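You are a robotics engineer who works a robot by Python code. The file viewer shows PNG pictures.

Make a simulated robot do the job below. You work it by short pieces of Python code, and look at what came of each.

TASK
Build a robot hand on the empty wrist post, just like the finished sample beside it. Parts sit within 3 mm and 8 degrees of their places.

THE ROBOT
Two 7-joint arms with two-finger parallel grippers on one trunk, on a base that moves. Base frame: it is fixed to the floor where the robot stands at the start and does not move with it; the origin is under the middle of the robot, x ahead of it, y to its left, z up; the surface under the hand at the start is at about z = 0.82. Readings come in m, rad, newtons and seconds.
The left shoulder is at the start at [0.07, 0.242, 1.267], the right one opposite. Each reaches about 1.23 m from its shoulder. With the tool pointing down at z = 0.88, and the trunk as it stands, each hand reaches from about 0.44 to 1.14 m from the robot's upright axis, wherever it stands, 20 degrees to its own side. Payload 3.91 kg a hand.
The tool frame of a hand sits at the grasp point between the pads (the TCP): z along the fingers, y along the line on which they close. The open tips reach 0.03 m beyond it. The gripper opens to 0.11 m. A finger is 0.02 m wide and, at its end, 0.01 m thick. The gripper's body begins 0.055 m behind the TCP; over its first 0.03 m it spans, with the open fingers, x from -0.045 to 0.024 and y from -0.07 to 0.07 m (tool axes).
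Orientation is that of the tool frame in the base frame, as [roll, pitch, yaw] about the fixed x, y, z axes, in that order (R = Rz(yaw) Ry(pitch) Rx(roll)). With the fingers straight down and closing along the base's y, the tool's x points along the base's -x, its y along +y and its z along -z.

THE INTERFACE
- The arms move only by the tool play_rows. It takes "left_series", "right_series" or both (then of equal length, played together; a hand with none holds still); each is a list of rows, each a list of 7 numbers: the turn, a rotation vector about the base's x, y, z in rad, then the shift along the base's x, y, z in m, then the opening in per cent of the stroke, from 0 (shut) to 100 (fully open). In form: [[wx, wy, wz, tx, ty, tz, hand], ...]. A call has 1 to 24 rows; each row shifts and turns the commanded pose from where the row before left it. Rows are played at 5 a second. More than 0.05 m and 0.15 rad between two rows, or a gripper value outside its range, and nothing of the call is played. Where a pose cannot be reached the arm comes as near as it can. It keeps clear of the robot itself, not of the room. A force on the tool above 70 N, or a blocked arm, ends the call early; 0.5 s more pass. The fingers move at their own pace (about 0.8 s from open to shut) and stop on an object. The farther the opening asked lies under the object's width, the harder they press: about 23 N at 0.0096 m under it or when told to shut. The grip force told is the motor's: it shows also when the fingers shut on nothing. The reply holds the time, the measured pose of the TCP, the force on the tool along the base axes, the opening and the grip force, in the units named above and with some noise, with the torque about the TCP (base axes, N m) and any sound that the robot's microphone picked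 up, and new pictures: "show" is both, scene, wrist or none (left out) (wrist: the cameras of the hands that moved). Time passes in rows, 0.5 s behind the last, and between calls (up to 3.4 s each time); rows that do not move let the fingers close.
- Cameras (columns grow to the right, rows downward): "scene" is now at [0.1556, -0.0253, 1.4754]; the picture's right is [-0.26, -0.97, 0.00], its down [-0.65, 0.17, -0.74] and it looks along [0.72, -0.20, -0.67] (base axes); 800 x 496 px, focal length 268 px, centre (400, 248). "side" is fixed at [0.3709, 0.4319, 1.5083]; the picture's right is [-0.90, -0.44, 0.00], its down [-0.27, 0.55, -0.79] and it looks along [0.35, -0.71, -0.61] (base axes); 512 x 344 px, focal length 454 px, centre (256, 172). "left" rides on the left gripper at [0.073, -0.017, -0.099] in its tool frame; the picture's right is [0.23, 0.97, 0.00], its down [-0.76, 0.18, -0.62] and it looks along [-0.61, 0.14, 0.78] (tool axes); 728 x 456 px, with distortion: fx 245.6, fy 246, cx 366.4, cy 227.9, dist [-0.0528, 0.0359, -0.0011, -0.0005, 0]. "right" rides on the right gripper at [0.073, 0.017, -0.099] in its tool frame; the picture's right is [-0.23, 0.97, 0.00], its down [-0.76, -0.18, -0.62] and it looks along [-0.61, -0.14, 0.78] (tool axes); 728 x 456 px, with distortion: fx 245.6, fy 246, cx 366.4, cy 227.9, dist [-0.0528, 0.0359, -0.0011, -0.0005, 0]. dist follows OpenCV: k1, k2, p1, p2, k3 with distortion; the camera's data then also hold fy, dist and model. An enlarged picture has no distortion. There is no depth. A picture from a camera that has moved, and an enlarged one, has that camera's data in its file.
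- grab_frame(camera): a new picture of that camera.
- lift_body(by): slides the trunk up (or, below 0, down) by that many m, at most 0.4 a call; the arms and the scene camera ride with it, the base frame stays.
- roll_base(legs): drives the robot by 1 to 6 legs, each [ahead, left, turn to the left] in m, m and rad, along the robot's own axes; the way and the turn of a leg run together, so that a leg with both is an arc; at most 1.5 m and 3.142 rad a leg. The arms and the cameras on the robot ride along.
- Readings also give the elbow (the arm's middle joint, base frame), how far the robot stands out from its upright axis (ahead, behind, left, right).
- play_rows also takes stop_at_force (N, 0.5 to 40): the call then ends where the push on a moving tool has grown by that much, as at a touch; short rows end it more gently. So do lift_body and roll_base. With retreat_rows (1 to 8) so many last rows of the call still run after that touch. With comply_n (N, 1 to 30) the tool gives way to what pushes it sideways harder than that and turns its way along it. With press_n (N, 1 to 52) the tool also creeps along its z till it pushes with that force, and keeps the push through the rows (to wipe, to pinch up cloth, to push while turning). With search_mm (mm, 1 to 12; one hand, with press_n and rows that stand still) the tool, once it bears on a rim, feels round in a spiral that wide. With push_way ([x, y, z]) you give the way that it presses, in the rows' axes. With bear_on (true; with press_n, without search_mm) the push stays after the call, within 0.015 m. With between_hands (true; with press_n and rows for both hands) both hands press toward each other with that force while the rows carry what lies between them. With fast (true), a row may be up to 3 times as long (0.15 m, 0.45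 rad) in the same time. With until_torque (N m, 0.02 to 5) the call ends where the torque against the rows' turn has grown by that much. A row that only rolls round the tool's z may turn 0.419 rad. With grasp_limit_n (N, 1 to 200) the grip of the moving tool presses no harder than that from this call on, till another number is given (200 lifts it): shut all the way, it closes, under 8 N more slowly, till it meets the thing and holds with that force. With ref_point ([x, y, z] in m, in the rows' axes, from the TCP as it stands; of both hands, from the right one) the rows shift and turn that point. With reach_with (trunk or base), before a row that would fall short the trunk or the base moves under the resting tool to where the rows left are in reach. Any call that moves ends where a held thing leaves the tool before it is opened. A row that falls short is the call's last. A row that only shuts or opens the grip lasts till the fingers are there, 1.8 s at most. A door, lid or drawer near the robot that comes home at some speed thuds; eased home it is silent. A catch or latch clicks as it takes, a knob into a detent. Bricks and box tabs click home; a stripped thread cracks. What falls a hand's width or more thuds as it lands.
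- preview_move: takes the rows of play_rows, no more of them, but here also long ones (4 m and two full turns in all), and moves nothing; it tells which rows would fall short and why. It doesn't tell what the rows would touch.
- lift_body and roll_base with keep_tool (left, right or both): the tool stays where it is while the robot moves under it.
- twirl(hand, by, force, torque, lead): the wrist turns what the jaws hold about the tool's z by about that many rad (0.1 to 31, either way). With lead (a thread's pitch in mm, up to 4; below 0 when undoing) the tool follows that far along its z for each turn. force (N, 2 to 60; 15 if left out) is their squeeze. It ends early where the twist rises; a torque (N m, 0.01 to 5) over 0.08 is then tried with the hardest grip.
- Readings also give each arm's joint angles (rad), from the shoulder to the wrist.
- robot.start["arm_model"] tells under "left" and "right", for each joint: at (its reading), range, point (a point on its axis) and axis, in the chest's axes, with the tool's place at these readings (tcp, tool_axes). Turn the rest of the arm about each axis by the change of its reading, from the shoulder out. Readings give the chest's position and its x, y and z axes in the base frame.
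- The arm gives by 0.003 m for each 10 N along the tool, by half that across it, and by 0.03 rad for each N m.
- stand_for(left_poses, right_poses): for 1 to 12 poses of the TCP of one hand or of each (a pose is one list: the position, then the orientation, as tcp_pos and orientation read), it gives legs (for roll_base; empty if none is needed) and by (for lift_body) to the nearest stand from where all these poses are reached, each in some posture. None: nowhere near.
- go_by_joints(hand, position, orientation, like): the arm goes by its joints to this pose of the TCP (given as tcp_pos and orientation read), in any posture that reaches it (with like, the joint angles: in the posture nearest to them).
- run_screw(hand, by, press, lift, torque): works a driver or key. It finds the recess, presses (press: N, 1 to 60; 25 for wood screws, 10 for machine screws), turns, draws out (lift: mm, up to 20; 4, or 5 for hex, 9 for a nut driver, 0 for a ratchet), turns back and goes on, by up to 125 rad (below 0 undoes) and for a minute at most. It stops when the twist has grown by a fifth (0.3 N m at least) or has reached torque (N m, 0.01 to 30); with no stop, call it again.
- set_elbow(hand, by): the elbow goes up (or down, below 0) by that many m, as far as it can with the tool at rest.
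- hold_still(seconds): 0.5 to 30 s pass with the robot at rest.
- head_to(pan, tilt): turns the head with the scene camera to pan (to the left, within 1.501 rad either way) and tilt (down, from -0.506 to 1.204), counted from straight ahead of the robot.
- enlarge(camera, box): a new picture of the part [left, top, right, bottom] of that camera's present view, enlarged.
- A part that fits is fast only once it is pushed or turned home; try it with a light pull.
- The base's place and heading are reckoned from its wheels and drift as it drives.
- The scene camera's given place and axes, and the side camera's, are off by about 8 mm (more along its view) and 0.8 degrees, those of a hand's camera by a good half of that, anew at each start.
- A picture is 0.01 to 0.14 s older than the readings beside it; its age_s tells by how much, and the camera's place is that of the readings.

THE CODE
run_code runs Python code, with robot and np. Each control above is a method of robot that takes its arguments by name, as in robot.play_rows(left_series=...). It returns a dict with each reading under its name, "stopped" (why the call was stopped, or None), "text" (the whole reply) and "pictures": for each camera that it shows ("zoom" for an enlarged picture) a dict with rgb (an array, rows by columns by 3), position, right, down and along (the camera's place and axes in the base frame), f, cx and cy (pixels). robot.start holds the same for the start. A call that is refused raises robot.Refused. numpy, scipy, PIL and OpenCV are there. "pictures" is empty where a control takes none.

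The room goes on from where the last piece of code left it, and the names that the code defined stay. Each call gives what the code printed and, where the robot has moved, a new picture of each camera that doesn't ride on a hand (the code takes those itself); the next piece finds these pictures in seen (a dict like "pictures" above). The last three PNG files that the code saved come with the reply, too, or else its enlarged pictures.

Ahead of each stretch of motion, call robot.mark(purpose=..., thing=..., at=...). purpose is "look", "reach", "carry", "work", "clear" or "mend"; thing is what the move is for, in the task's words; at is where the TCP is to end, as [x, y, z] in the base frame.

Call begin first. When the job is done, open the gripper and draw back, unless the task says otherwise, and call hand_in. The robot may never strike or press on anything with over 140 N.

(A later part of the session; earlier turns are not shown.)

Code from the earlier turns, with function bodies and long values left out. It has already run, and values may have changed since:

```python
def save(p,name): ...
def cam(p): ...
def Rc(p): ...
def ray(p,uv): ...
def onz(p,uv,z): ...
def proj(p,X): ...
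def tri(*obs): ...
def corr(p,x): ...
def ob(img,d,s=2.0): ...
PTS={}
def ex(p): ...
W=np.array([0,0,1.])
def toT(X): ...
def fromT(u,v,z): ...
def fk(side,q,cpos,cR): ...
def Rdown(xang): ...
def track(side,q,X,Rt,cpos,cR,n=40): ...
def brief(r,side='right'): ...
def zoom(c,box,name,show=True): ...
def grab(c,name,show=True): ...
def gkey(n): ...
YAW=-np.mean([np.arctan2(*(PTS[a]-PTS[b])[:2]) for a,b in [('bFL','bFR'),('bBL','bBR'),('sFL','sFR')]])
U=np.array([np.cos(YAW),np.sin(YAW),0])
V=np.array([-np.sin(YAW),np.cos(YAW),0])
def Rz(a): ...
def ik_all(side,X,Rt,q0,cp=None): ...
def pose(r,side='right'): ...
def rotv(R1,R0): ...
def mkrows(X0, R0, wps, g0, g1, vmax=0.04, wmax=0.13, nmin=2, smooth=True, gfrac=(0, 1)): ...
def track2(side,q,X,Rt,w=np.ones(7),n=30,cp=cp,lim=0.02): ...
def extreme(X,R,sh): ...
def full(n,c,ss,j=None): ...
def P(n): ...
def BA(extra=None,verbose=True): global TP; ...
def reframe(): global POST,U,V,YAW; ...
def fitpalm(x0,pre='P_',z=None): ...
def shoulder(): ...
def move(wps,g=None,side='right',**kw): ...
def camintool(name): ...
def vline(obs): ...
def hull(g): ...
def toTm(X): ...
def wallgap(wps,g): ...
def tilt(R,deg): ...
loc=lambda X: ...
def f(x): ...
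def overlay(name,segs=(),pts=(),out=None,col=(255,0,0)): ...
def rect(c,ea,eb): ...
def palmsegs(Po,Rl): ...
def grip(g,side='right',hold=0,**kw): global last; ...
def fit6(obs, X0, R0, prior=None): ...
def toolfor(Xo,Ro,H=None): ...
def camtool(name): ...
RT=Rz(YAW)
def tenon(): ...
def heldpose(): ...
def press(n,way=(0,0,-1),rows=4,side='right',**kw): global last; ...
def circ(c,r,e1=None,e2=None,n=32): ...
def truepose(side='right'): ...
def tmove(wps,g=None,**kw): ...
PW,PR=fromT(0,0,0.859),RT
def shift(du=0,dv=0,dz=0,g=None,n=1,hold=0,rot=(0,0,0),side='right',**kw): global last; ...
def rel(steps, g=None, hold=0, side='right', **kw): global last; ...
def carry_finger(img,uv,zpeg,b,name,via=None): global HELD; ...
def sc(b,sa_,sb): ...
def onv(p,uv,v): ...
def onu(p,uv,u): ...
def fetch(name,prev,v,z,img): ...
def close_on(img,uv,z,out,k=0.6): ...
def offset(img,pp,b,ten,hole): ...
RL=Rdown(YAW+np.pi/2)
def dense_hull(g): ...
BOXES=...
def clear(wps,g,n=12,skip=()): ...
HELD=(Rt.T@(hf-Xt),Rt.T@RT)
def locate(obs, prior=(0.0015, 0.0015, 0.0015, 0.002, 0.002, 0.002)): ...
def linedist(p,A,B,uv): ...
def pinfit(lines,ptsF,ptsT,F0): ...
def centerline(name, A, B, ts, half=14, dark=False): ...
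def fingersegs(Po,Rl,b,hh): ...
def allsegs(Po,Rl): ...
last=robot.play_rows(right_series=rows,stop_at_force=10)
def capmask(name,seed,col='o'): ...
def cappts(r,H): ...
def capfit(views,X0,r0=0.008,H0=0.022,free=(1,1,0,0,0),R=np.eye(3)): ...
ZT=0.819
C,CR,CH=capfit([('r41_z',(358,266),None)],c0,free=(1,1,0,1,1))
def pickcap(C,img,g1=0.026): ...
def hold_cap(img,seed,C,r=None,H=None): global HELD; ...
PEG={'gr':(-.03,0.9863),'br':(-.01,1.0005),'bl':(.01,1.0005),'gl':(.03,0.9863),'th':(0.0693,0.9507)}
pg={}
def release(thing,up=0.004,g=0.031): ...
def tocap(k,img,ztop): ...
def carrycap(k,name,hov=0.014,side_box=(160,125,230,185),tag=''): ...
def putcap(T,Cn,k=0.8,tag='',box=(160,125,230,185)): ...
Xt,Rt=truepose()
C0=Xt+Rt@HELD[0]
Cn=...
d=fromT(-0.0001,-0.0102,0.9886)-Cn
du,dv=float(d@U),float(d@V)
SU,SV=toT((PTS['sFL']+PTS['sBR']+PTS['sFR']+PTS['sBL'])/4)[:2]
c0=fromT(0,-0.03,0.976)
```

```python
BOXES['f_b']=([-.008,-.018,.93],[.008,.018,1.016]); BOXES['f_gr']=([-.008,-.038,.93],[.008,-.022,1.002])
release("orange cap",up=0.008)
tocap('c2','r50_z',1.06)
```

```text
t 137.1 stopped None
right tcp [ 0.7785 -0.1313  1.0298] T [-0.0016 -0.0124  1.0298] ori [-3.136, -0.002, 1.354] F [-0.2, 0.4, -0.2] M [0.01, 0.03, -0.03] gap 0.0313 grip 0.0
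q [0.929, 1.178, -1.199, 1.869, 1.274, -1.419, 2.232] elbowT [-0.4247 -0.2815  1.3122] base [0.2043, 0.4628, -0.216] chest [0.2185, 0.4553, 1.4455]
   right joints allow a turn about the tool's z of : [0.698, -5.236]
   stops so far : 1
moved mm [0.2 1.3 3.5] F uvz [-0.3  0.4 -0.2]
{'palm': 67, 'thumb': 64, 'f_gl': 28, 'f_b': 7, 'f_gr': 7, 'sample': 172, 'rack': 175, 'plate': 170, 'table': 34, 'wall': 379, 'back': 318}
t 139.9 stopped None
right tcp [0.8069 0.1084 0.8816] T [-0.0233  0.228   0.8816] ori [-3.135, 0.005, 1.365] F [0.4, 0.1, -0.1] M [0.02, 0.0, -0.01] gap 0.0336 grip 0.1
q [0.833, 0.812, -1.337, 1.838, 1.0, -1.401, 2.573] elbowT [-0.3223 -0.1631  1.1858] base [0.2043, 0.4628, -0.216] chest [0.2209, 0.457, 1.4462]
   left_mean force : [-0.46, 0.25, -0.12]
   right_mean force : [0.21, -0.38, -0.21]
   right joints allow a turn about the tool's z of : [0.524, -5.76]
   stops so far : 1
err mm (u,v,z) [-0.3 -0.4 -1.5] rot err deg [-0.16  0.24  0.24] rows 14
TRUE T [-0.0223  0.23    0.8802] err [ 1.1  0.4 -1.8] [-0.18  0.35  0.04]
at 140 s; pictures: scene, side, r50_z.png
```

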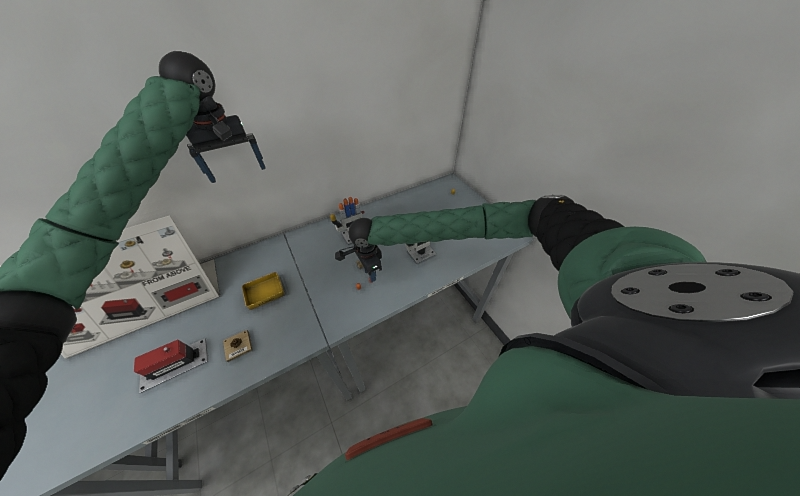

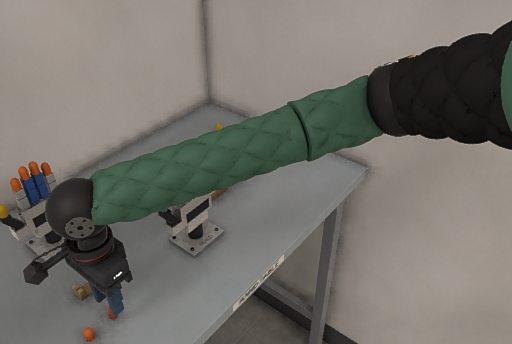

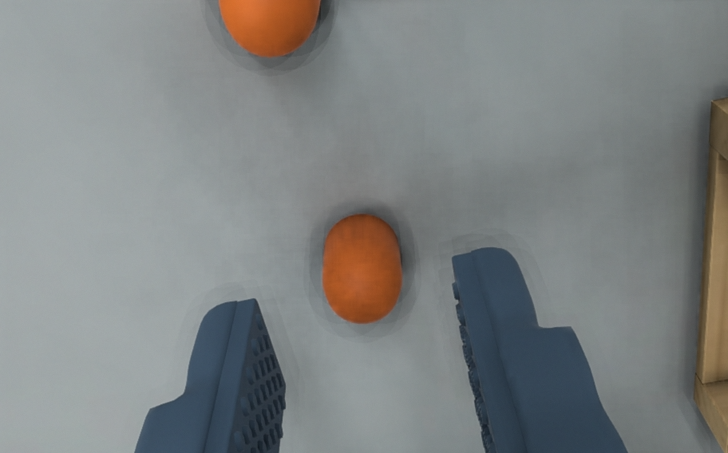

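```python
c0=PTS['c2'].copy(); c0[2]=ZT
C,_,_=capfit([('r50_z',(361,268),None)],c0,CR,CH,free=(1,1,0,0,0))
pickcap(C,'r51_z',g1=0.028)
assert 0.0135<last['right_finger_gap']<0.0165
C=hold_cap('r51_z',(360,265),C)
assert abs(HELD[0][0])<0.003
def carrycap(k,name,hov=0.014,side_box=(160,125,230,185),tag=''):
    b,zp=PEG[k]; Xt,Rt=truepose(); C=Xt+Rt@HELD[0]; t=toT(C); zt=zp+hov+0.008
    w=[toolfor(x,RT) for x in [C+0.04*W,fromT(-0.018,min(t[1],0.2)-0.03,0.975),fromT(-0.008,0.085,zt),fromT(0,b+0.010,zt),fromT(0,b+0.001,zp+hov+0.002)]]
    print(clear([(Xt,Rt)]+w,0.015))
    robot.mark(purpose="carry",thing=name,at=toolfor(fromT(0,b,zp-0.009),RT)[0].tolist())
    tmove(w,vmax=0.033,hold=2)
    zoom('right',[300,130,440,240],'r%s_z'%tag); zoom('side',list(side_box),'s%s'%tag); zoom('right',[270,20,470,220],'r%s_w'%tag)
carrycap('bl',"orange cap onto the left blue finger",tag='52',side_box=(155,128,225,188))
```

```text
cap [-0.0227  0.2292  0.819 ] r 7.86 H 23.32 rms px 0.3
t 141.0 stopped None
right tcp [0.8056 0.1078 0.8556] T [-0.0244  0.2272  0.8556] ori [-3.138, 0.006, 1.367] F [-0.3, 0.4, -0.6] M [0.02, 0.0, -0.01] gap 0.0283 grip 0.1
q [0.805, 0.798, -1.344, 1.803, 0.972, -1.37, 2.562] elbowT [-0.3281 -0.1581  1.1735] base [0.2043, 0.4628, -0.216] chest [0.2206, 0.4568, 1.4461]
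   right joints allow a turn about the tool's z of : [0.524, -5.76]
   stops so far : 1
moved mm [ -1.1  -0.9 -26. ] F uvz [-0.4  0.3 -0.6]
tip [-0.0244  0.229   0.8262]
t 142.0 stopped None
right tcp [0.8057 0.1075 0.8561] T [-0.0242  0.2269  0.8561] ori [-3.138, 0.004, 1.367] F [0.4, -0.1, 0.7] M [0.03, 0.0, 0.03] gap 0.0151 grip 23.3
q [0.806, 0.799, -1.342, 1.803, 0.974, -1.37, 2.56] elbowT [-0.3259 -0.1573  1.1722] base [0.2043, 0.4628, -0.216] chest [0.2207, 0.4568, 1.4461]
   left_mean force : [0.16, 0.19, 0.53]
   right_mean force : [0.01, 0.17, 0.02]
   right joints allow a turn about the tool's z of : [0.524, -5.76]
   stops so far : 1
cap [-0.0223  0.2295  0.819 ] r 7.86 H 23.32 rms px 0.5
held [ 0.0001 -0.0001  0.0356]
{'palm': 89, 'thumb': 66, 'f_gl': 36, 'f_b': 7, 'f_gr': 31, 'sample': 168, 'rack': 207, 'plate': 161, 'table': 7, 'wall': 403, 'back': 316}
t 144.9 stopped None
right tcp [ 0.7812 -0.1099  1.0547] T [-0.0034  0.0091  1.0547] ori [-3.138, 0.004, 1.367] F [-0.2, -0.6, 0.2] M [0.0, -0.02, 0.02] gap 0.0151 grip 22.7
q [0.958, 1.166, -1.196, 1.909, 1.279, -1.464, 2.271] elbowT [-0.4161 -0.2799  1.314 ] base [0.2043, 0.4628, -0.216] chest [0.2187, 0.4568, 1.4454]
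   left_mean force : [-0.42, -0.31, 0.22]
   right_mean force : [0.38, 0.17, 0.13]
   right joints allow a turn about the tool's z of : [0.698, -5.236]
   stops so far : 1
err mm (u,v,z) [-1.4  0.7  1.1] rot err deg [0. 0. 0.] rows 14
TRUE T [-0.0012  0.0117  1.0532] err [-1.4  0.8  1.2] [0.03 0.07 0.01]
at 145 s; pictures: scene, side, r52_z.png, s52.png, r52_w.png
```

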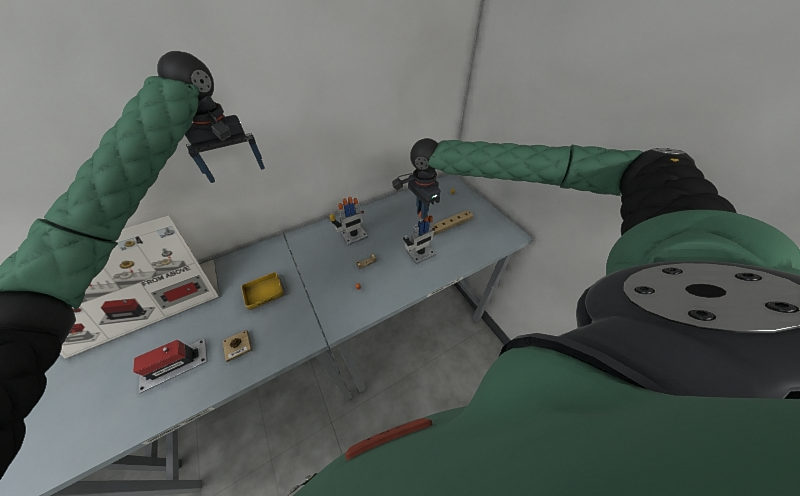

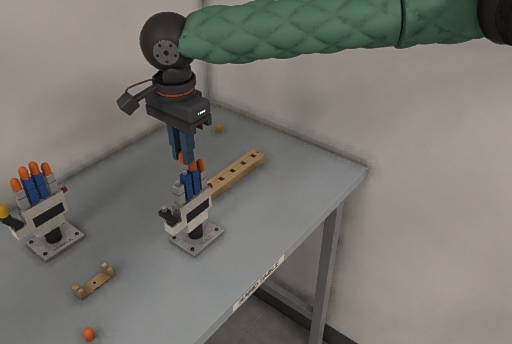

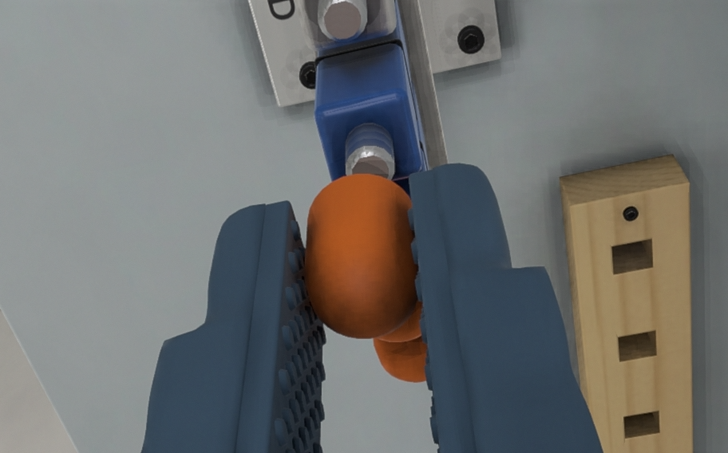

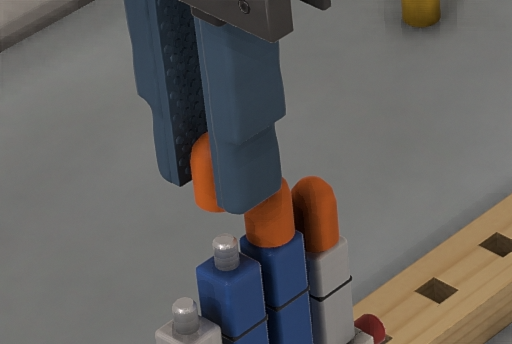

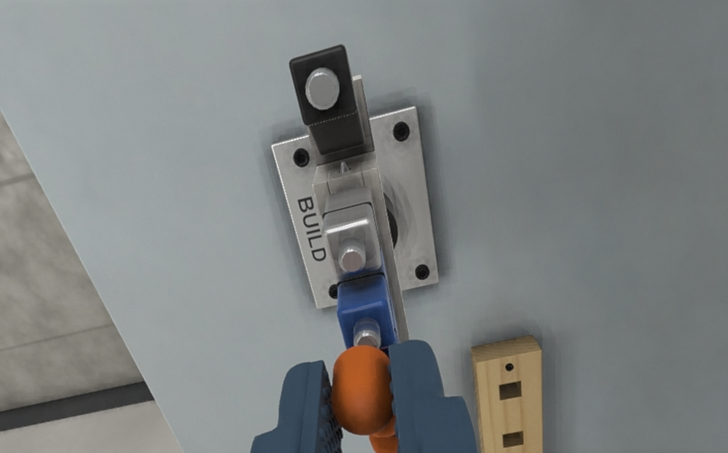

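```python
PRI=(.0015,.0015,.0015,.001,.001,.001)
locate([('r52_w',PTS['bBL'],(401,131),1),('r52_w',PTS['bBR'],(422,272),1),('r52_w',PTS['bFL'],(301,157),1),('r52_z',PTS['bBR'],(471,39),1.5),('r52_z',PTS['rs'],(630,213),1.5),('r52_w',PTS['bpBL'],(415,106),1.5),('r52_w',PTS['bpFL'],(271,145),1.5),('r52_w',PTS['bpFR'],(316,308),1.5)],prior=PRI)
for k,im,a,b_ in [('gl','r52_z',(343,21),(184,304)),('bl','r52_z',(371,173),(225,242))]:
    X,e=tri((P(im),a),(P('s52'),b_)); pg[k]=X; print(k,toT(X),e)
print('thumb',toT(onz(P('r52_w'),(322,88),0.9507)))
Xt,Rt=truepose(); C0=Xt+Rt@HELD[0]; print('expected',toT(C0))
SA=[120,135,150,165,180,195,210,225,240]
Cn,_,_=capfit([('r52_z',(360,255),list(range(105,300,15))),('s52',(202,175),SA)],C0,CR,CH,free=(1,1,1,0,0))
T=pg['bl'].copy(); T[2]=1.0004+0.004; d=T-Cn; du,dv,dz=float(d@U),float(d@V),float(d[2]); print(du,dv,dz)
Xr0=pose(last)[0]
r=rel([(du*.6,dv*.6,dz*.4),(0,0,dz*.4),(0,0,dz*.2)],hold=2)
zoom('right',[300,130,440,240],'r53_z'); zoom('side',[155,128,225,188],'s53')
print('by reading',toT(Cn+pose(last)[0]-Xr0))
```

```text
cam fix [ 0.09  1.04  0.57 -0.19 -0.03  0.1 ] res [ 0.3  0.2 -0.   0.   0.1  0.2 -0.2  0.  -0.2  0.3 -0.7 -0.2  0.3 -0.8  0.6  0.3  0.1  0.7  0.4 -0.2 -0.   0.1]
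gl [-0.0001  0.0296  0.9862] [0.2, 0.2]
bl [-0.      0.0094  0.9993] [0.4, 0.4]
thumb [-0.0004  0.0694  0.9507]
expected [-0.0014  0.0118  1.0177]
cap [-0.0016  0.0113  1.0194] r 7.86 H 23.32 rms px 5.48
0.0015963249955306925 -0.0018243080995808513 -0.01499468730162734
t 146.0 stopped None
right tcp [ 0.7822 -0.1116  1.0396] T [-0.0021  0.0076  1.0396] ori [-3.138, 0.004, 1.367] F [0.1, 0.6, 0.2] M [0.0, -0.04, -0.02] gap 0.0151 grip 23.0
q [0.942, 1.159, -1.201, 1.892, 1.265, -1.445, 2.264] elbowT [-0.4146 -0.2759  1.3103] base [0.2043, 0.4628, -0.216] chest [0.2185, 0.4568, 1.4454]
   left_mean force : [0.15, 0.25, 0.21]
   right_mean force : [-0.07, 0.37, 0.18]
   right joints allow a turn about the tool's z of : [0.698, -5.236]
   stops so far : 1
moved mm [  1.3  -1.5 -15.1] F uvz [-0.   0.6  0.2]
by reading [-0.0003  0.0098  1.0043]
at 146 s; pictures: scene, side, r53_z.png, s53.png
```

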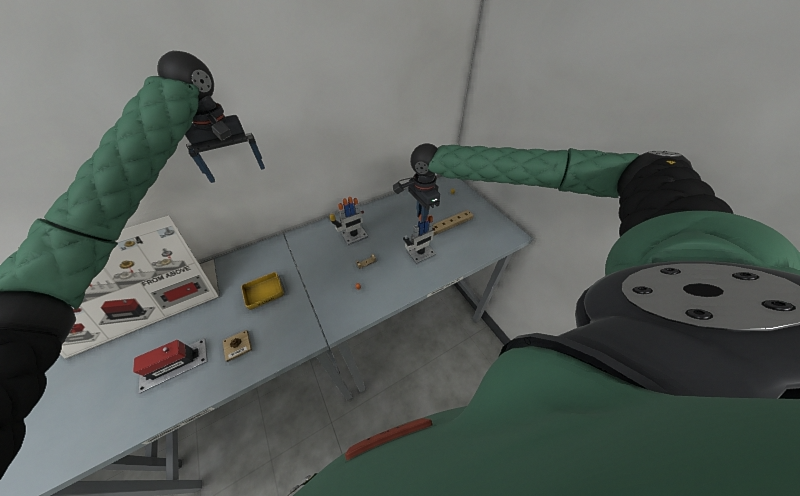

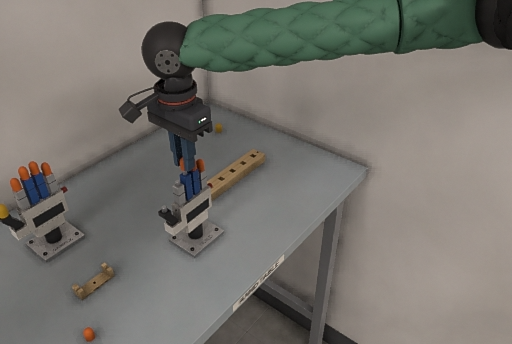

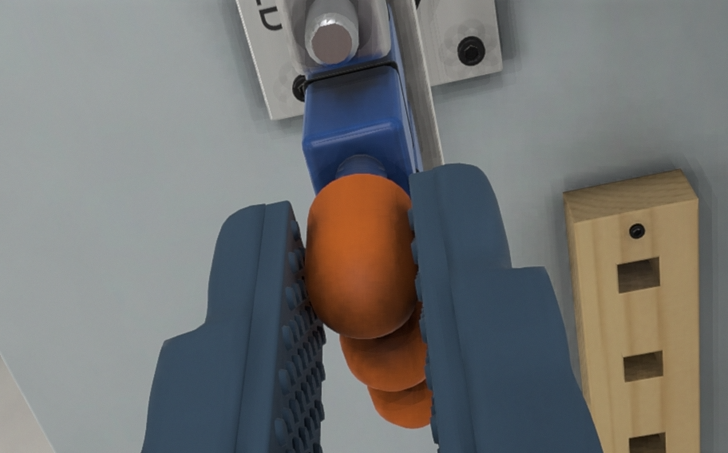

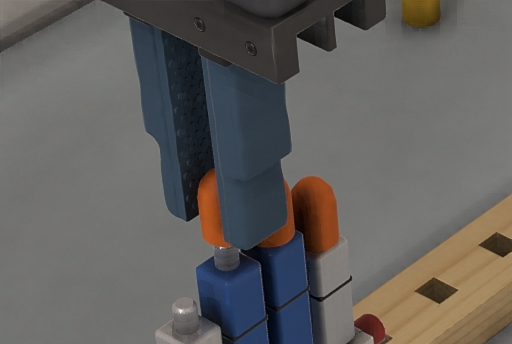

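```python
locate([('r53_z',pg['gl'],(332,44),1.5),('r53_z',PTS['bBR'],(471,50),1.5),('r53_z',PTS['rs'],(636,231),1.5),('r53_z',PTS['bpFR'],(272,120),2.5)],prior=PRI)
Cn,_,_=capfit([('r53_z',(360,255),list(range(180,300,10))),('s53',(208,215),SA)],fromT(0,0.01,1.004),CR,CH,free=(1,1,1,0,0))
print('peg base edge',toT(onz(P('r53_z'),(360,155),0.9915)))
d=fromT(0,0.0098,0.992)-Cn; du,dv,dz=float(d@U),float(d@V),float(d[2]); print(du,dv,dz)
if np.hypot(du,dv)<0.002:
    r=rel([(du*.5,dv*.5,-0.002)]+[(0,0,(dz-0.002)/4)]*4,stop_at_force=8)
    zoom('right',[300,130,440,240],'r54_z'); zoom('side',[155,128,225,188],'s54')
```

```text
cam fix [-0.24  1.38  0.33 -0.09 -0.11 -0.06] res [ 0.1  0.1 -0.1  0.3  0.2 -0.2 -0.6 -0.2 -0.2  0.9  0.2 -0.1 -0.1 -0.1]
cap [-0.0003  0.0093  1.0034] r 7.86 H 23.32 rms px 0.79
peg base edge [0.0006 0.0142 0.9915]
0.00032314681879640114 0.0005419865960341844 -0.011404756559361573
t 147.9 stopped stopped in row 5 (right hand): the force on the tool changed by as much as was asked; the commanded pose now lies on the row's line, as far along as the tool got
right tcp [ 0.7832 -0.1123  1.0274] T [-0.0009  0.0072  1.0274] ori [-3.136, 0.004, 1.367] F [-1.5, 0.4, 2.4] M [0.06, 0.06, 0.02] gap 0.0151 grip 23.1
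q [0.93, 1.15, -1.203, 1.88, 1.255, -1.435, 2.26] elbowT [-0.4154 -0.276   1.3083] base [0.2043, 0.4628, -0.216] chest [0.2184, 0.4569, 1.4453]
   right joints allow a turn about the tool's z of : [0.698, -5.236]
   heard : snap
   stops so far : 1
   stopped in row 5 (right hand) : the force on the tool changed by as much as was asked; the commanded pose now lies on the row's line, as far along as the tool got
moved mm [  1.1  -0.5 -12.2] F uvz [-1.6  0.1  2.4]
at 148 s; pictures: scene, side, r54_z.png, s54.png
```

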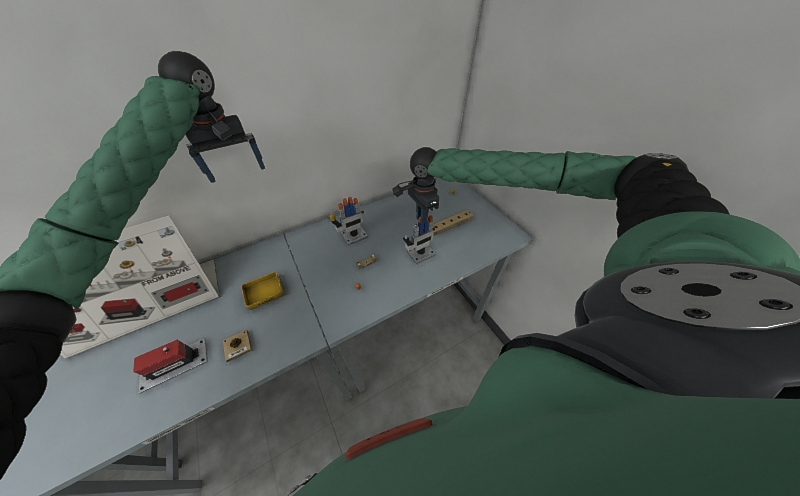

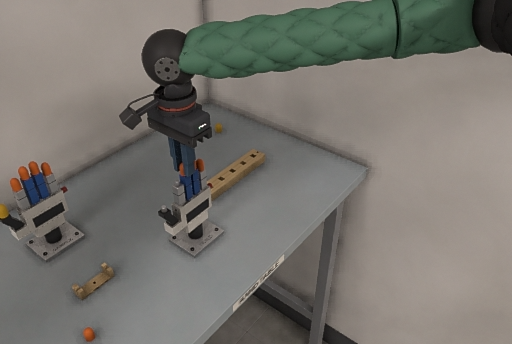

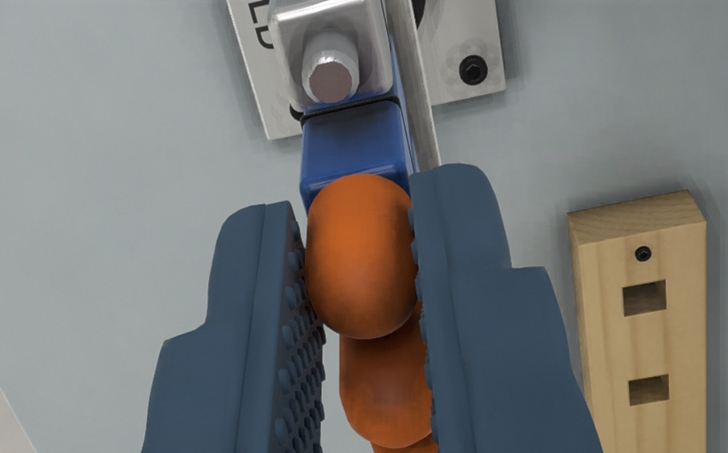

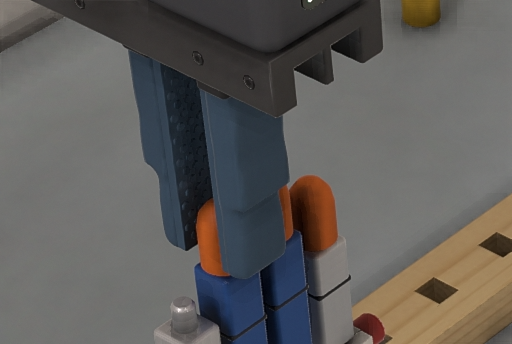

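```python
release("orange cap",up=0.003)
tocap('c1','r55_z',1.056)
```

```text
t 148.4 stopped None
right tcp [ 0.7846 -0.1121  1.0284] T [0.0004 0.0077 1.0284] ori [-3.135, 0.001, 1.367] F [0.0, 1.1, 0.0] M [0.01, -0.02, 0.0] gap 0.031 grip 0.2
q [0.932, 1.15, -1.201, 1.881, 1.258, -1.438, 2.26] elbowT [-0.4154 -0.276   1.3083] base [0.2043, 0.4628, -0.216] chest [0.2188, 0.4566, 1.4453]
   right joints allow a turn about the tool's z of : [0.698, -5.236]
   stops so far : 1
moved mm [1.3 0.5 1. ] F uvz [-0.2  1.1  0. ]
{'palm': 67, 'thumb': 56, 'f_gl': 15, 'f_b': 8, 'f_gr': 23, 'sample': 176, 'rack': 184, 'plate': 169, 'table': 34, 'wall': 401, 'back': 314}
t 151.5 stopped None
right tcp [0.8135 0.1611 0.8834] T [-0.0277  0.2809  0.8834] ori [-3.141, -0.001, 1.365] F [-0.2, -0.5, 1.0] M [-0.01, -0.02, -0.04] gap 0.0332 grip 0.0
q [0.833, 0.74, -1.342, 1.847, 0.97, -1.436, 2.637] elbowT [-0.3062 -0.1345  1.1683] base [0.2043, 0.4628, -0.216] chest [0.2202, 0.4575, 1.4451]
   left_mean force : [0.39, -0.24, 0.25]
   right_mean force : [0.18, 0.24, -0.6]
   right joints allow a turn about the tool's z of : [1.396, -5.934]
   stops so far : 1
err mm (u,v,z) [0.5 1.7 0.9] rot err deg [ 0.01 -0.01 -0.04] rows 15
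TRUE T [-0.0273  0.2837  0.8825] err [0.1 2.7 0.5] [ 0.17 -0.15  0.19]
at 152 s; pictures: scene, side, r55_z.png
```

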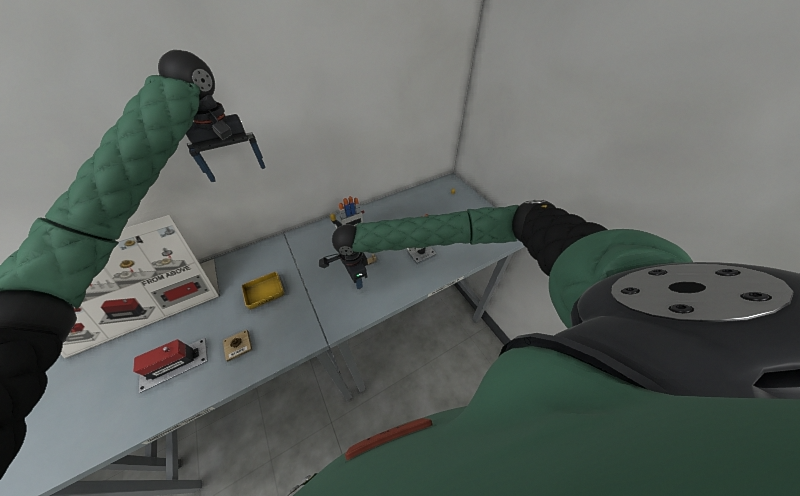

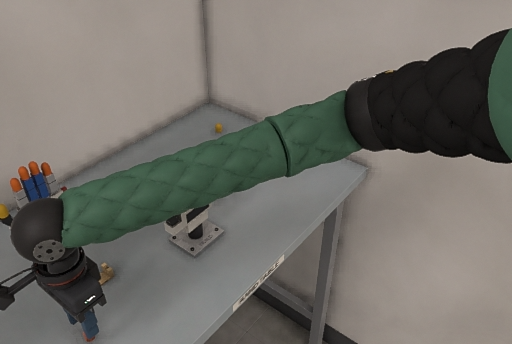

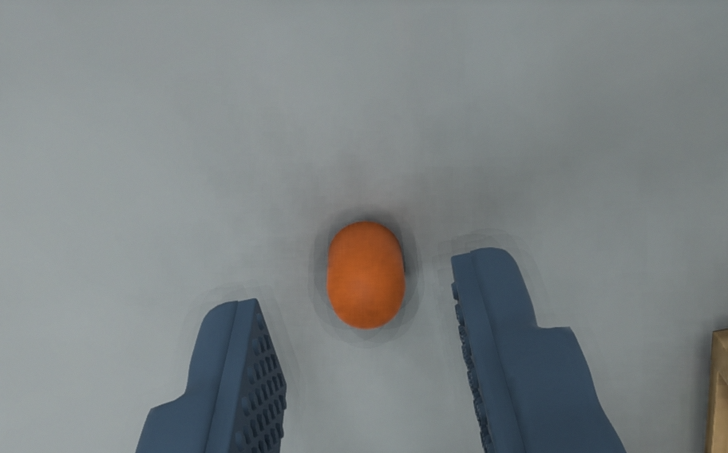

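```python
c0=PTS['c1'].copy(); c0[2]=ZT
C,_,_=capfit([('r55_z',(366,275),None)],c0,CR,CH,free=(1,1,0,0,0))
pickcap(C+0.001*V,'r56_z',g1=0.028)
assert 0.0135<last['right_finger_gap']<0.0165
C=hold_cap('r56_z',(360,265),C)
assert abs(HELD[0][0])<0.003
PEG['gl']=(0.0315,0.9865)
carrycap('gl',"orange cap onto the left grey finger",tag='57',side_box=(148,138,218,198))
```

```text
cap [-0.027   0.2805  0.819 ] r 7.86 H 23.32 rms px 0.27
t 152.7 stopped None
right tcp [0.8107 0.1589 0.8541] T [-0.03    0.2782  0.8541] ori [3.134, 0.0, 1.365] F [0.5, -0.1, 0.2] M [0.0, 0.0, 0.01] gap 0.0283 grip 0.0
q [0.81, 0.731, -1.361, 1.808, 0.939, -1.395, 2.628] elbowT [-0.3049 -0.1313  1.1572] base [0.2043, 0.4628, -0.216] chest [0.22, 0.4578, 1.4459]
   right joints allow a turn about the tool's z of : [1.396, -5.934]
   stops so far : 1
moved mm [ -2.3  -2.7 -29.3] F uvz [0.5 0.  0.2]
tip [-0.0284  0.2795  0.8242]
t 154.5 stopped None
right tcp [0.8124 0.1587 0.8541] T [-0.0282  0.2784  0.8541] ori [3.135, 0.002, 1.365] F [-0.3, 1.5, 4.2] M [0.02, 0.07, -0.05] gap 0.015 grip 22.6
q [0.812, 0.73, -1.36, 1.806, 0.941, -1.393, 2.627] elbowT [-0.3073 -0.1327  1.1604] base [0.2043, 0.4628, -0.216] chest [0.2198, 0.458, 1.4459]
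   left_mean force : [0.05, 0.01, -0.08]
   right_mean force : [0.18, 0.0, 0.53]
   right joints allow a turn about the tool's z of : [1.396, -5.934]
   stops so far : 1
cap [-0.028   0.2797  0.819 ] r 7.86 H 23.32 rms px 1.25
held [-0.0009 -0.0007  0.0359]
{'palm': 77, 'thumb': 58, 'f_gl': 22, 'f_b': 6, 'f_gr': 46, 'sample': 171, 'rack': 207, 'plate': 179, 'table': 7, 'wall': 424, 'back': 316}
t 157.6 stopped None
right tcp [ 0.7889 -0.0904  1.0381] T [0.0001 0.0298 1.0381] ori [3.135, 0.002, 1.365] F [0.4, -0.1, -0.1] M [0.01, 0.03, 0.04] gap 0.015 grip 23.0
q [0.932, 1.129, -1.19, 1.908, 1.244, -1.456, 2.299] elbowT [-0.4071 -0.2674  1.2986] base [0.2043, 0.4628, -0.216] chest [0.2189, 0.4569, 1.4447]
   left_mean force : [0.01, -0.23, 0.07]
   right_mean force : [-0.05, -0.13, -0.39]
   right joints allow a turn about the tool's z of : [0.698, -5.236]
   stops so far : 1
err mm (u,v,z) [ 0.4 -1.4  0.5] rot err deg [ 0.  0. -0.] rows 14
TRUE T [0.0011 0.0318 1.0353] err [ 0.7 -1.6 -3.1] [-0.15  0.12  0.08]
at 158 s; pictures: scene, side, r57_z.png, s57.png, r57_w.png
```

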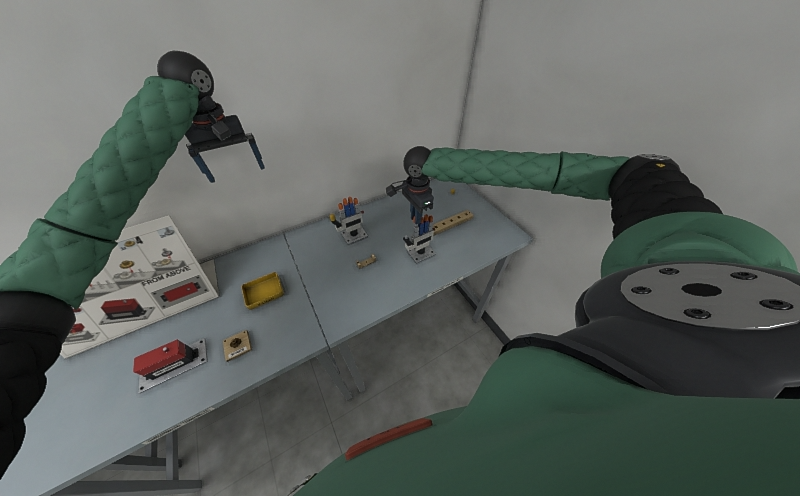

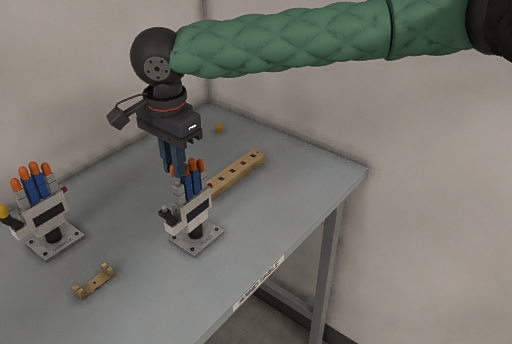

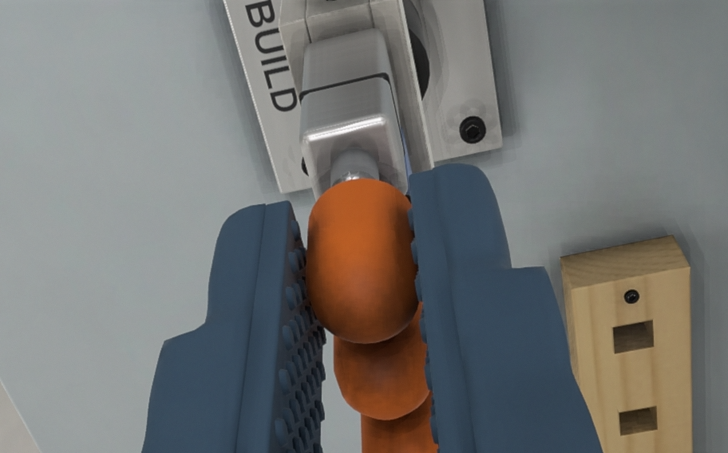

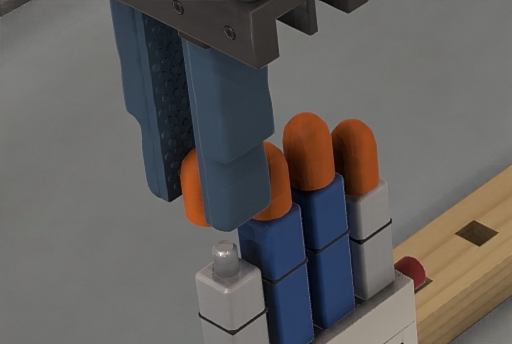

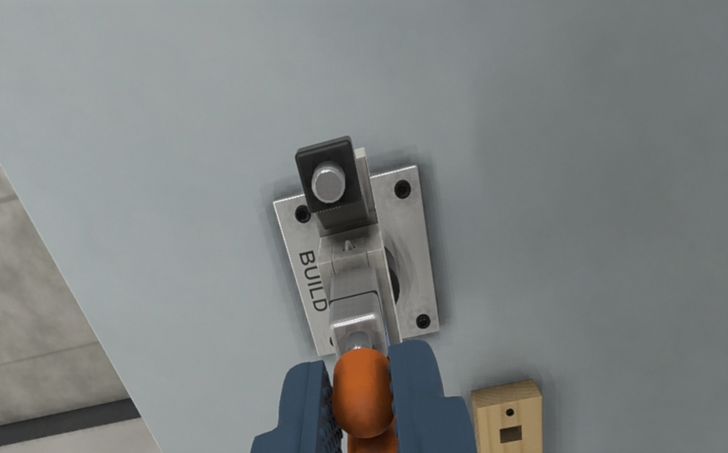

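```python
locate([('r57_w',PTS['bBL'],(402,189),1),('r57_w',PTS['bBR'],(423,321),1),('r57_z',PTS['bBR'],(472,129),1.5),('r57_z',PTS['rs'],(631,296),1.5),('r57_w',PTS['bpBL'],(415,165),1.5),('r57_w',PTS['bpFL'],(273,202),1.5),('r57_w',PTS['bpFR'],(318,356),1.5)],prior=PRI)
print('peg base edge',toT(onz(P('r57_z'),(354,149),0.9775)),'peg side',toT(onz(P('s57'),(225,247),0.9865)),'thumb',toT(onz(P('r57_w'),(328,184),0.9507)))
Xt,Rt=truepose(); C0=Xt+Rt@HELD[0]; print('expected',toT(C0))
Cn,_,_=capfit([('r57_z',(360,255),list(range(180,300,10))),('s57',(190,190),SA)],C0,CR,CH,free=(1,1,1,0,0))
T=fromT(-0.0001,0.0298,0.9865+0.0035); d=T-Cn; du,dv,dz=float(d@U),float(d@V),float(d[2]); print(du,dv,dz)
Xr0=pose(last)[0]
r=rel([(du*.6,dv*.6,dz*.5),(0,0,dz*.5)],hold=2)
zoom('right',[300,130,440,240],'r58_z'); zoom('side',[148,138,218,198],'s58')
print('by reading',toT(Cn+pose(last)[0]-Xr0))
```

```text
cam fix [ 0.14 -0.19 -1.13  0.05 -0.11  0.28] res [ 0.5  0.  -0.2  0.4  0.1  0.3 -0.3  0.4  0.1 -0.4 -0.1 -1.1 -0.1 -0.3  0.1 -0.1 -0.8  0.  -0.1  0.3]
peg base edge [0.0008 0.0337 0.9775] peg side [-0.0007  0.03    0.9865] thumb [-0.0002  0.0695  0.9507]
expected [0.0006 0.0308 0.9994]
cap [0.0015 0.0325 1.0017] r 7.86 H 23.32 rms px 0.78
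-0.0015709327908216394 -0.002738945806877499 -0.011719970632057652
t 158.5 stopped None
right tcp [ 0.7887 -0.0916  1.0257] T [0.0002 0.0286 1.0257] ori [3.134, 0.0, 1.367] F [-0.2, 0.4, 0.1] M [-0.01, 0.01, -0.02] gap 0.015 grip 23.3
q [0.918, 1.127, -1.194, 1.899, 1.232, -1.438, 2.295] elbowT [-0.4061 -0.2687  1.2969] base [0.2043, 0.4628, -0.216] chest [0.2191, 0.4566, 1.4447]
   left_mean force : [0.07, -0.14, -0.84]
   right_mean force : [-0.01, 0.15, 0.06]
   right joints allow a turn about the tool's z of : [0.698, -5.236]
   stops so far : 1
moved mm [  0.1  -1.2 -12.4] F uvz [-0.3  0.4  0.1]
by reading [0.0015 0.0313 0.9893]
at 159 s; pictures: scene, side, r58_z.png, s58.png
```

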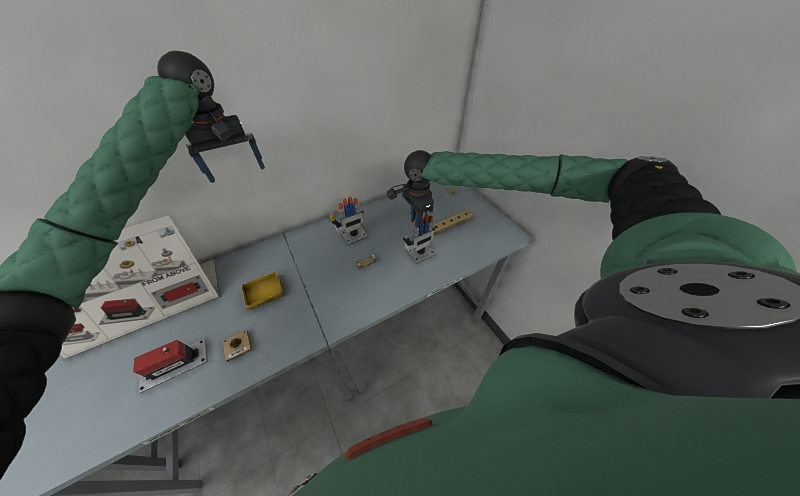

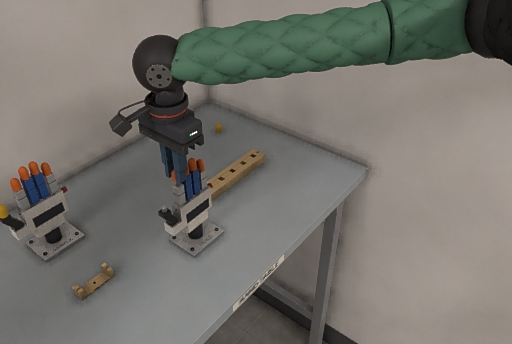

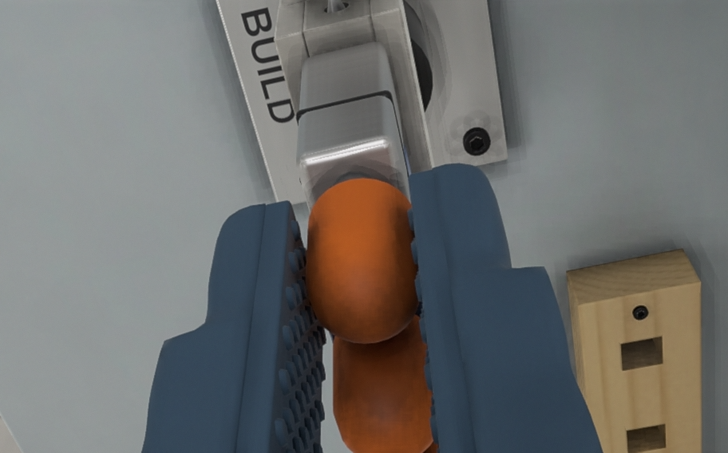

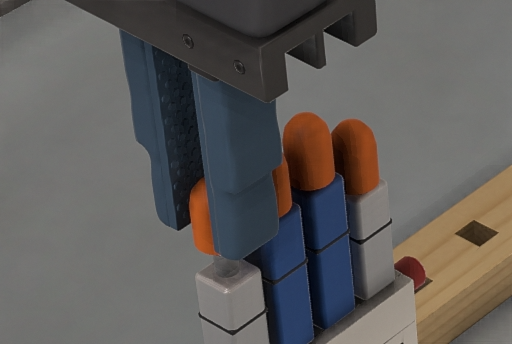

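```python
locate([('r58_z',PTS['bBR'],(476,140),1.5),('r58_z',PTS['rs'],(640,313),1.5),('r58_z',PTS['bpFR'],(277,207),2.5),('r58_z',PTS['bpBR'],(506,160),2.5)],prior=PRI)
Cn,_,_=capfit([('r58_z',(360,255),list(range(180,300,10))),('s58',(200,220),SA)],fromT(0,0.03,0.99),CR,CH,free=(1,1,1,0,0))
print('band',toT(onz(P('r58_z'),(298,113),0.956)),toT(onz(P('r58_z'),(390,93),0.956)))
d=fromT(-0.0001,0.0298,0.978)-Cn; du,dv,dz=float(d@U),float(d@V),float(d[2]); print(du,dv,dz)
if np.hypot(du,dv)<0.003:
    r=rel([(du*.8,dv*.8,0.0),(0,0,-0.001)]+[(0,0,(dz-0.003)/4)]*4,stop_at_force=8)
    zoom('right',[300,130,440,240],'r59_z'); zoom('side',[148,138,218,198],'s59')
```

```text
cam fix [ 1.2   1.    0.13 -0.13  0.16  0.08] res [ 0.3  1.3 -0.   0.3  0.2 -0.2 -0.2 -2.1  0.8  0.7  0.1 -0.1  0.2  0.1]
cap [0.001  0.031  0.9897] r 7.86 H 23.32 rms px 0.67
band [-0.0083  0.0363  0.956 ] [0.0075 0.0362 0.956 ]
-0.0010509993552996594 -0.0012069106017819832 -0.011697693051373803
t 160.6 stopped stopped in row 6 (right hand): the force on the tool changed by as much as was asked; the commanded pose now lies on the row's line, as far along as the tool got
right tcp [ 0.786  -0.0929  1.0127] T [-0.0022  0.0267  1.0127] ori [3.138, 0.0, 1.367] F [0.2, 1.9, 0.8] M [0.08, 0.01, 0.02] gap 0.015 grip 22.6
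q [0.925, 1.127, -1.222, 1.89, 1.232, -1.415, 2.293] elbowT [-0.4057 -0.2674  1.2978] base [0.2043, 0.4628, -0.216] chest [0.2195, 0.4552, 1.4429]
   right joints allow a turn about the tool's z of : [0.698, -5.236]
   heard : snap
   stops so far : 1
   stopped in row 6 (right hand) : the force on the tool changed by as much as was asked; the commanded pose now lies on the row's line, as far along as the tool got
moved mm [ -2.4  -1.8 -13. ] F uvz [-0.2  1.9  0.8]
at 161 s; pictures: scene, side, r59_z.png, s59.png
```

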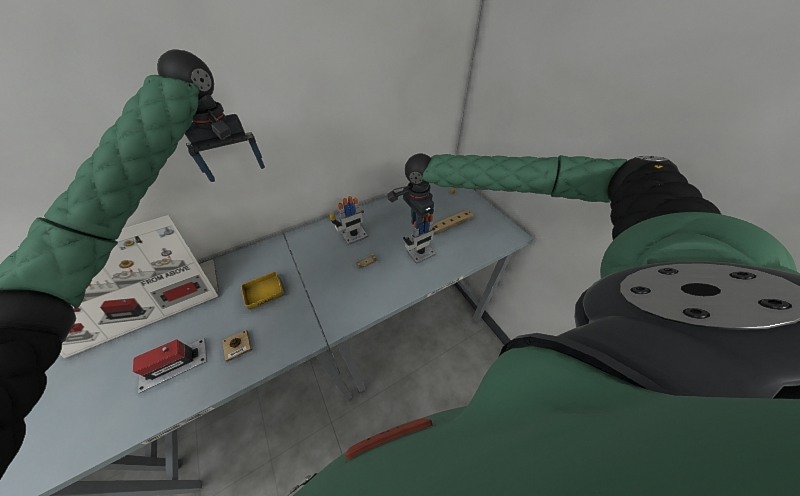

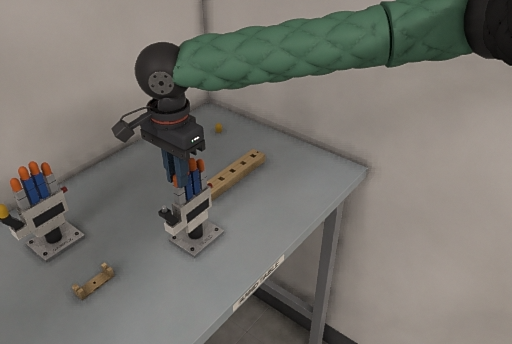

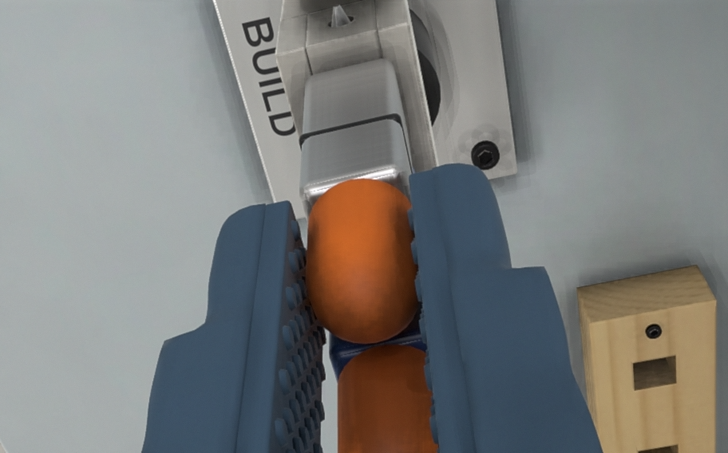

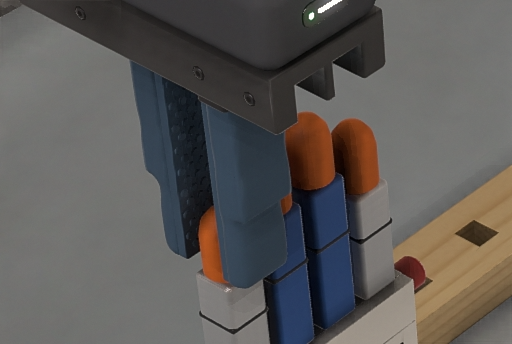

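```python
BOXES['f_gl']=([-.008,.022,.93],[.008,.038,1.002])
TH=22
RY=tilt(Rdown(YAW+np.radians(145)),-TH); print(RT.T@RY[:,2])
cy=PTS['c5'].copy(); cy[2]=ZT
def ygrasp(c,R): return c+0.0125*W-R@np.array([0,0,0.029-0.006/np.cos(np.radians(TH))])
Xg=ygrasp(cy,RY); Xpre=Xg+0.033*W
Xt,Rt=truepose(); t=toT(Xt)
w=[(fromT(t[0]+0.002,t[1]+0.003,1.062),RL),(fromT(0.06,-0.02,1.065),Rz(0.2)@RL),(fromT(0.17,-0.21,0.985),tilt(Rdown(YAW+np.radians(130)),-15)),(Xpre+0.03*W-0.005*U,RY),(Xpre,RY)]
print(clear([(Xt,Rt)]+w[:1],0.031)); print(clear(w+[(Xg,RY)],0.04)); print(extreme(Xg,RY,shoulder()))
X,R=pose(last); rows=mkrows(X,R,[(a-Xt+X,R@Rt.T@b) for a,b in w+[(Xg,RY)]],0.031,0.04,0.04,0.13); print(len(rows),robot.preview_move(right_series=rows)['text'])
RTH=tilt(RL,-TH); Xe=ygrasp(fromT(0,0.0695,0.9417),RTH); print(clear([(Xe+0.04*W,RTH),(Xe,RTH)],0.034))
print(robot.preview_move(right_series=[[*rotv(RTH,R),*(Xe+0.03*W-X),30],[0,0,0,0,0,-0.03,30]])['text'])
```

```text
[ 0.3069 -0.2149 -0.9272]
{'palm': 50, 'thumb': 33, 'f_gl': 7, 'f_b': 7, 'f_gr': 42, 'sample': 178, 'rack': 182, 'plate': 152, 'table': 163, 'wall': 419, 'back': 315}
{'palm': 95, 'thumb': 83, 'f_gl': 32, 'f_b': 18, 'f_gr': 33, 'sample': 178, 'rack': 73, 'plate': 185, 'table': 3, 'wall': 69, 'back': 104}
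(np.float64(-0.14666825934787825), np.float64(1.0206643326727003))
16 every row is in reach
{'palm': 16, 'thumb': 7, 'f_gl': 22, 'f_b': 41, 'f_gr': 81, 'sample': 150, 'rack': 189, 'plate': 119, 'table': 126, 'wall': 504, 'back': 316}
every row is in reach
at 161 s; pictures: scene, side
```

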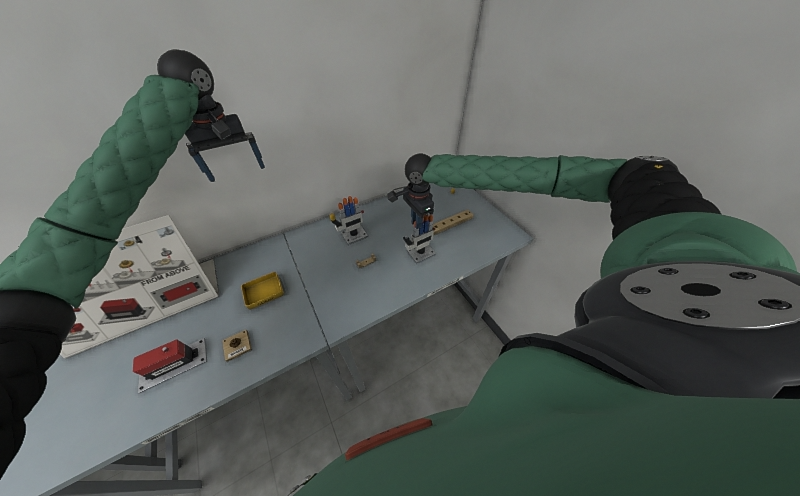

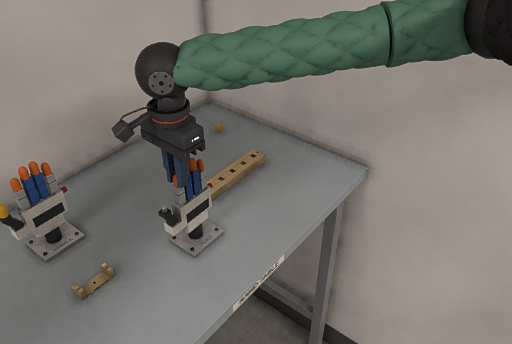

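```python
release("orange cap",up=0.003)
robot.mark(purpose="reach",thing="yellow thumb cap",at=Xg.tolist())
tmove(w,g=0.040,vmax=0.036,wmax=0.12,hold=2)
zoom('right',[290,70,450,210],'r60_z'); zoom('side',[185,95,250,150],'s60'); zoom('side',[150,150,240,255],'s60b')
```

```text
t 161.8 stopped None
right tcp [ 0.7877 -0.091   1.0168] T [-0.0009  0.0289  1.0168] ori [3.138, -0.002, 1.367] F [-0.1, 0.0, 0.4] M [-0.02, 0.01, -0.02] gap 0.0313 grip 0.1
q [0.929, 1.127, -1.218, 1.89, 1.236, -1.421, 2.293] elbowT [-0.4032 -0.27    1.299 ] base [0.2043, 0.4628, -0.216] chest [0.2193, 0.4553, 1.443]
   right joints allow a turn about the tool's z of : [0.698, -5.236]
   stops so far : 1
moved mm [1.3 2.2 4.1] F uvz [-0.1 -0.   0.4]
t 165.7 stopped None
right tcp [ 0.9368 -0.4914  0.8876] T [ 0.2275 -0.3321  0.8876] ori [3.138, 0.385, 2.315] F [-0.7, -0.4, -0.4] M [0.03, -0.01, 0.01] gap 0.0404 grip 0.0
q [1.005, 0.873, -1.258, 0.782, 1.185, -0.883, 0.599] elbowT [-0.2997 -0.1886  1.2497] base [0.2043, 0.4628, -0.216] chest [0.2205, 0.4547, 1.4409]
   left_mean force : [0.28, -0.1, 0.27]
   right_mean force : [0.05, 0.32, -0.39]
   right joints allow a turn about the tool's z of : [2.443, -3.491]
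   stops so far : 1
err mm (u,v,z) [-2.6 -0.1 -0.5] rot err deg [ 0.22 -0.27 -0.31] rows 19
TRUE T [ 0.2269 -0.329   0.8858] err [-4.6  2.4  0.4] [ 0.31 -0.04 -0.34]
at 166 s; pictures: scene, side, r60_z.png, s60.png, s60b.png
```

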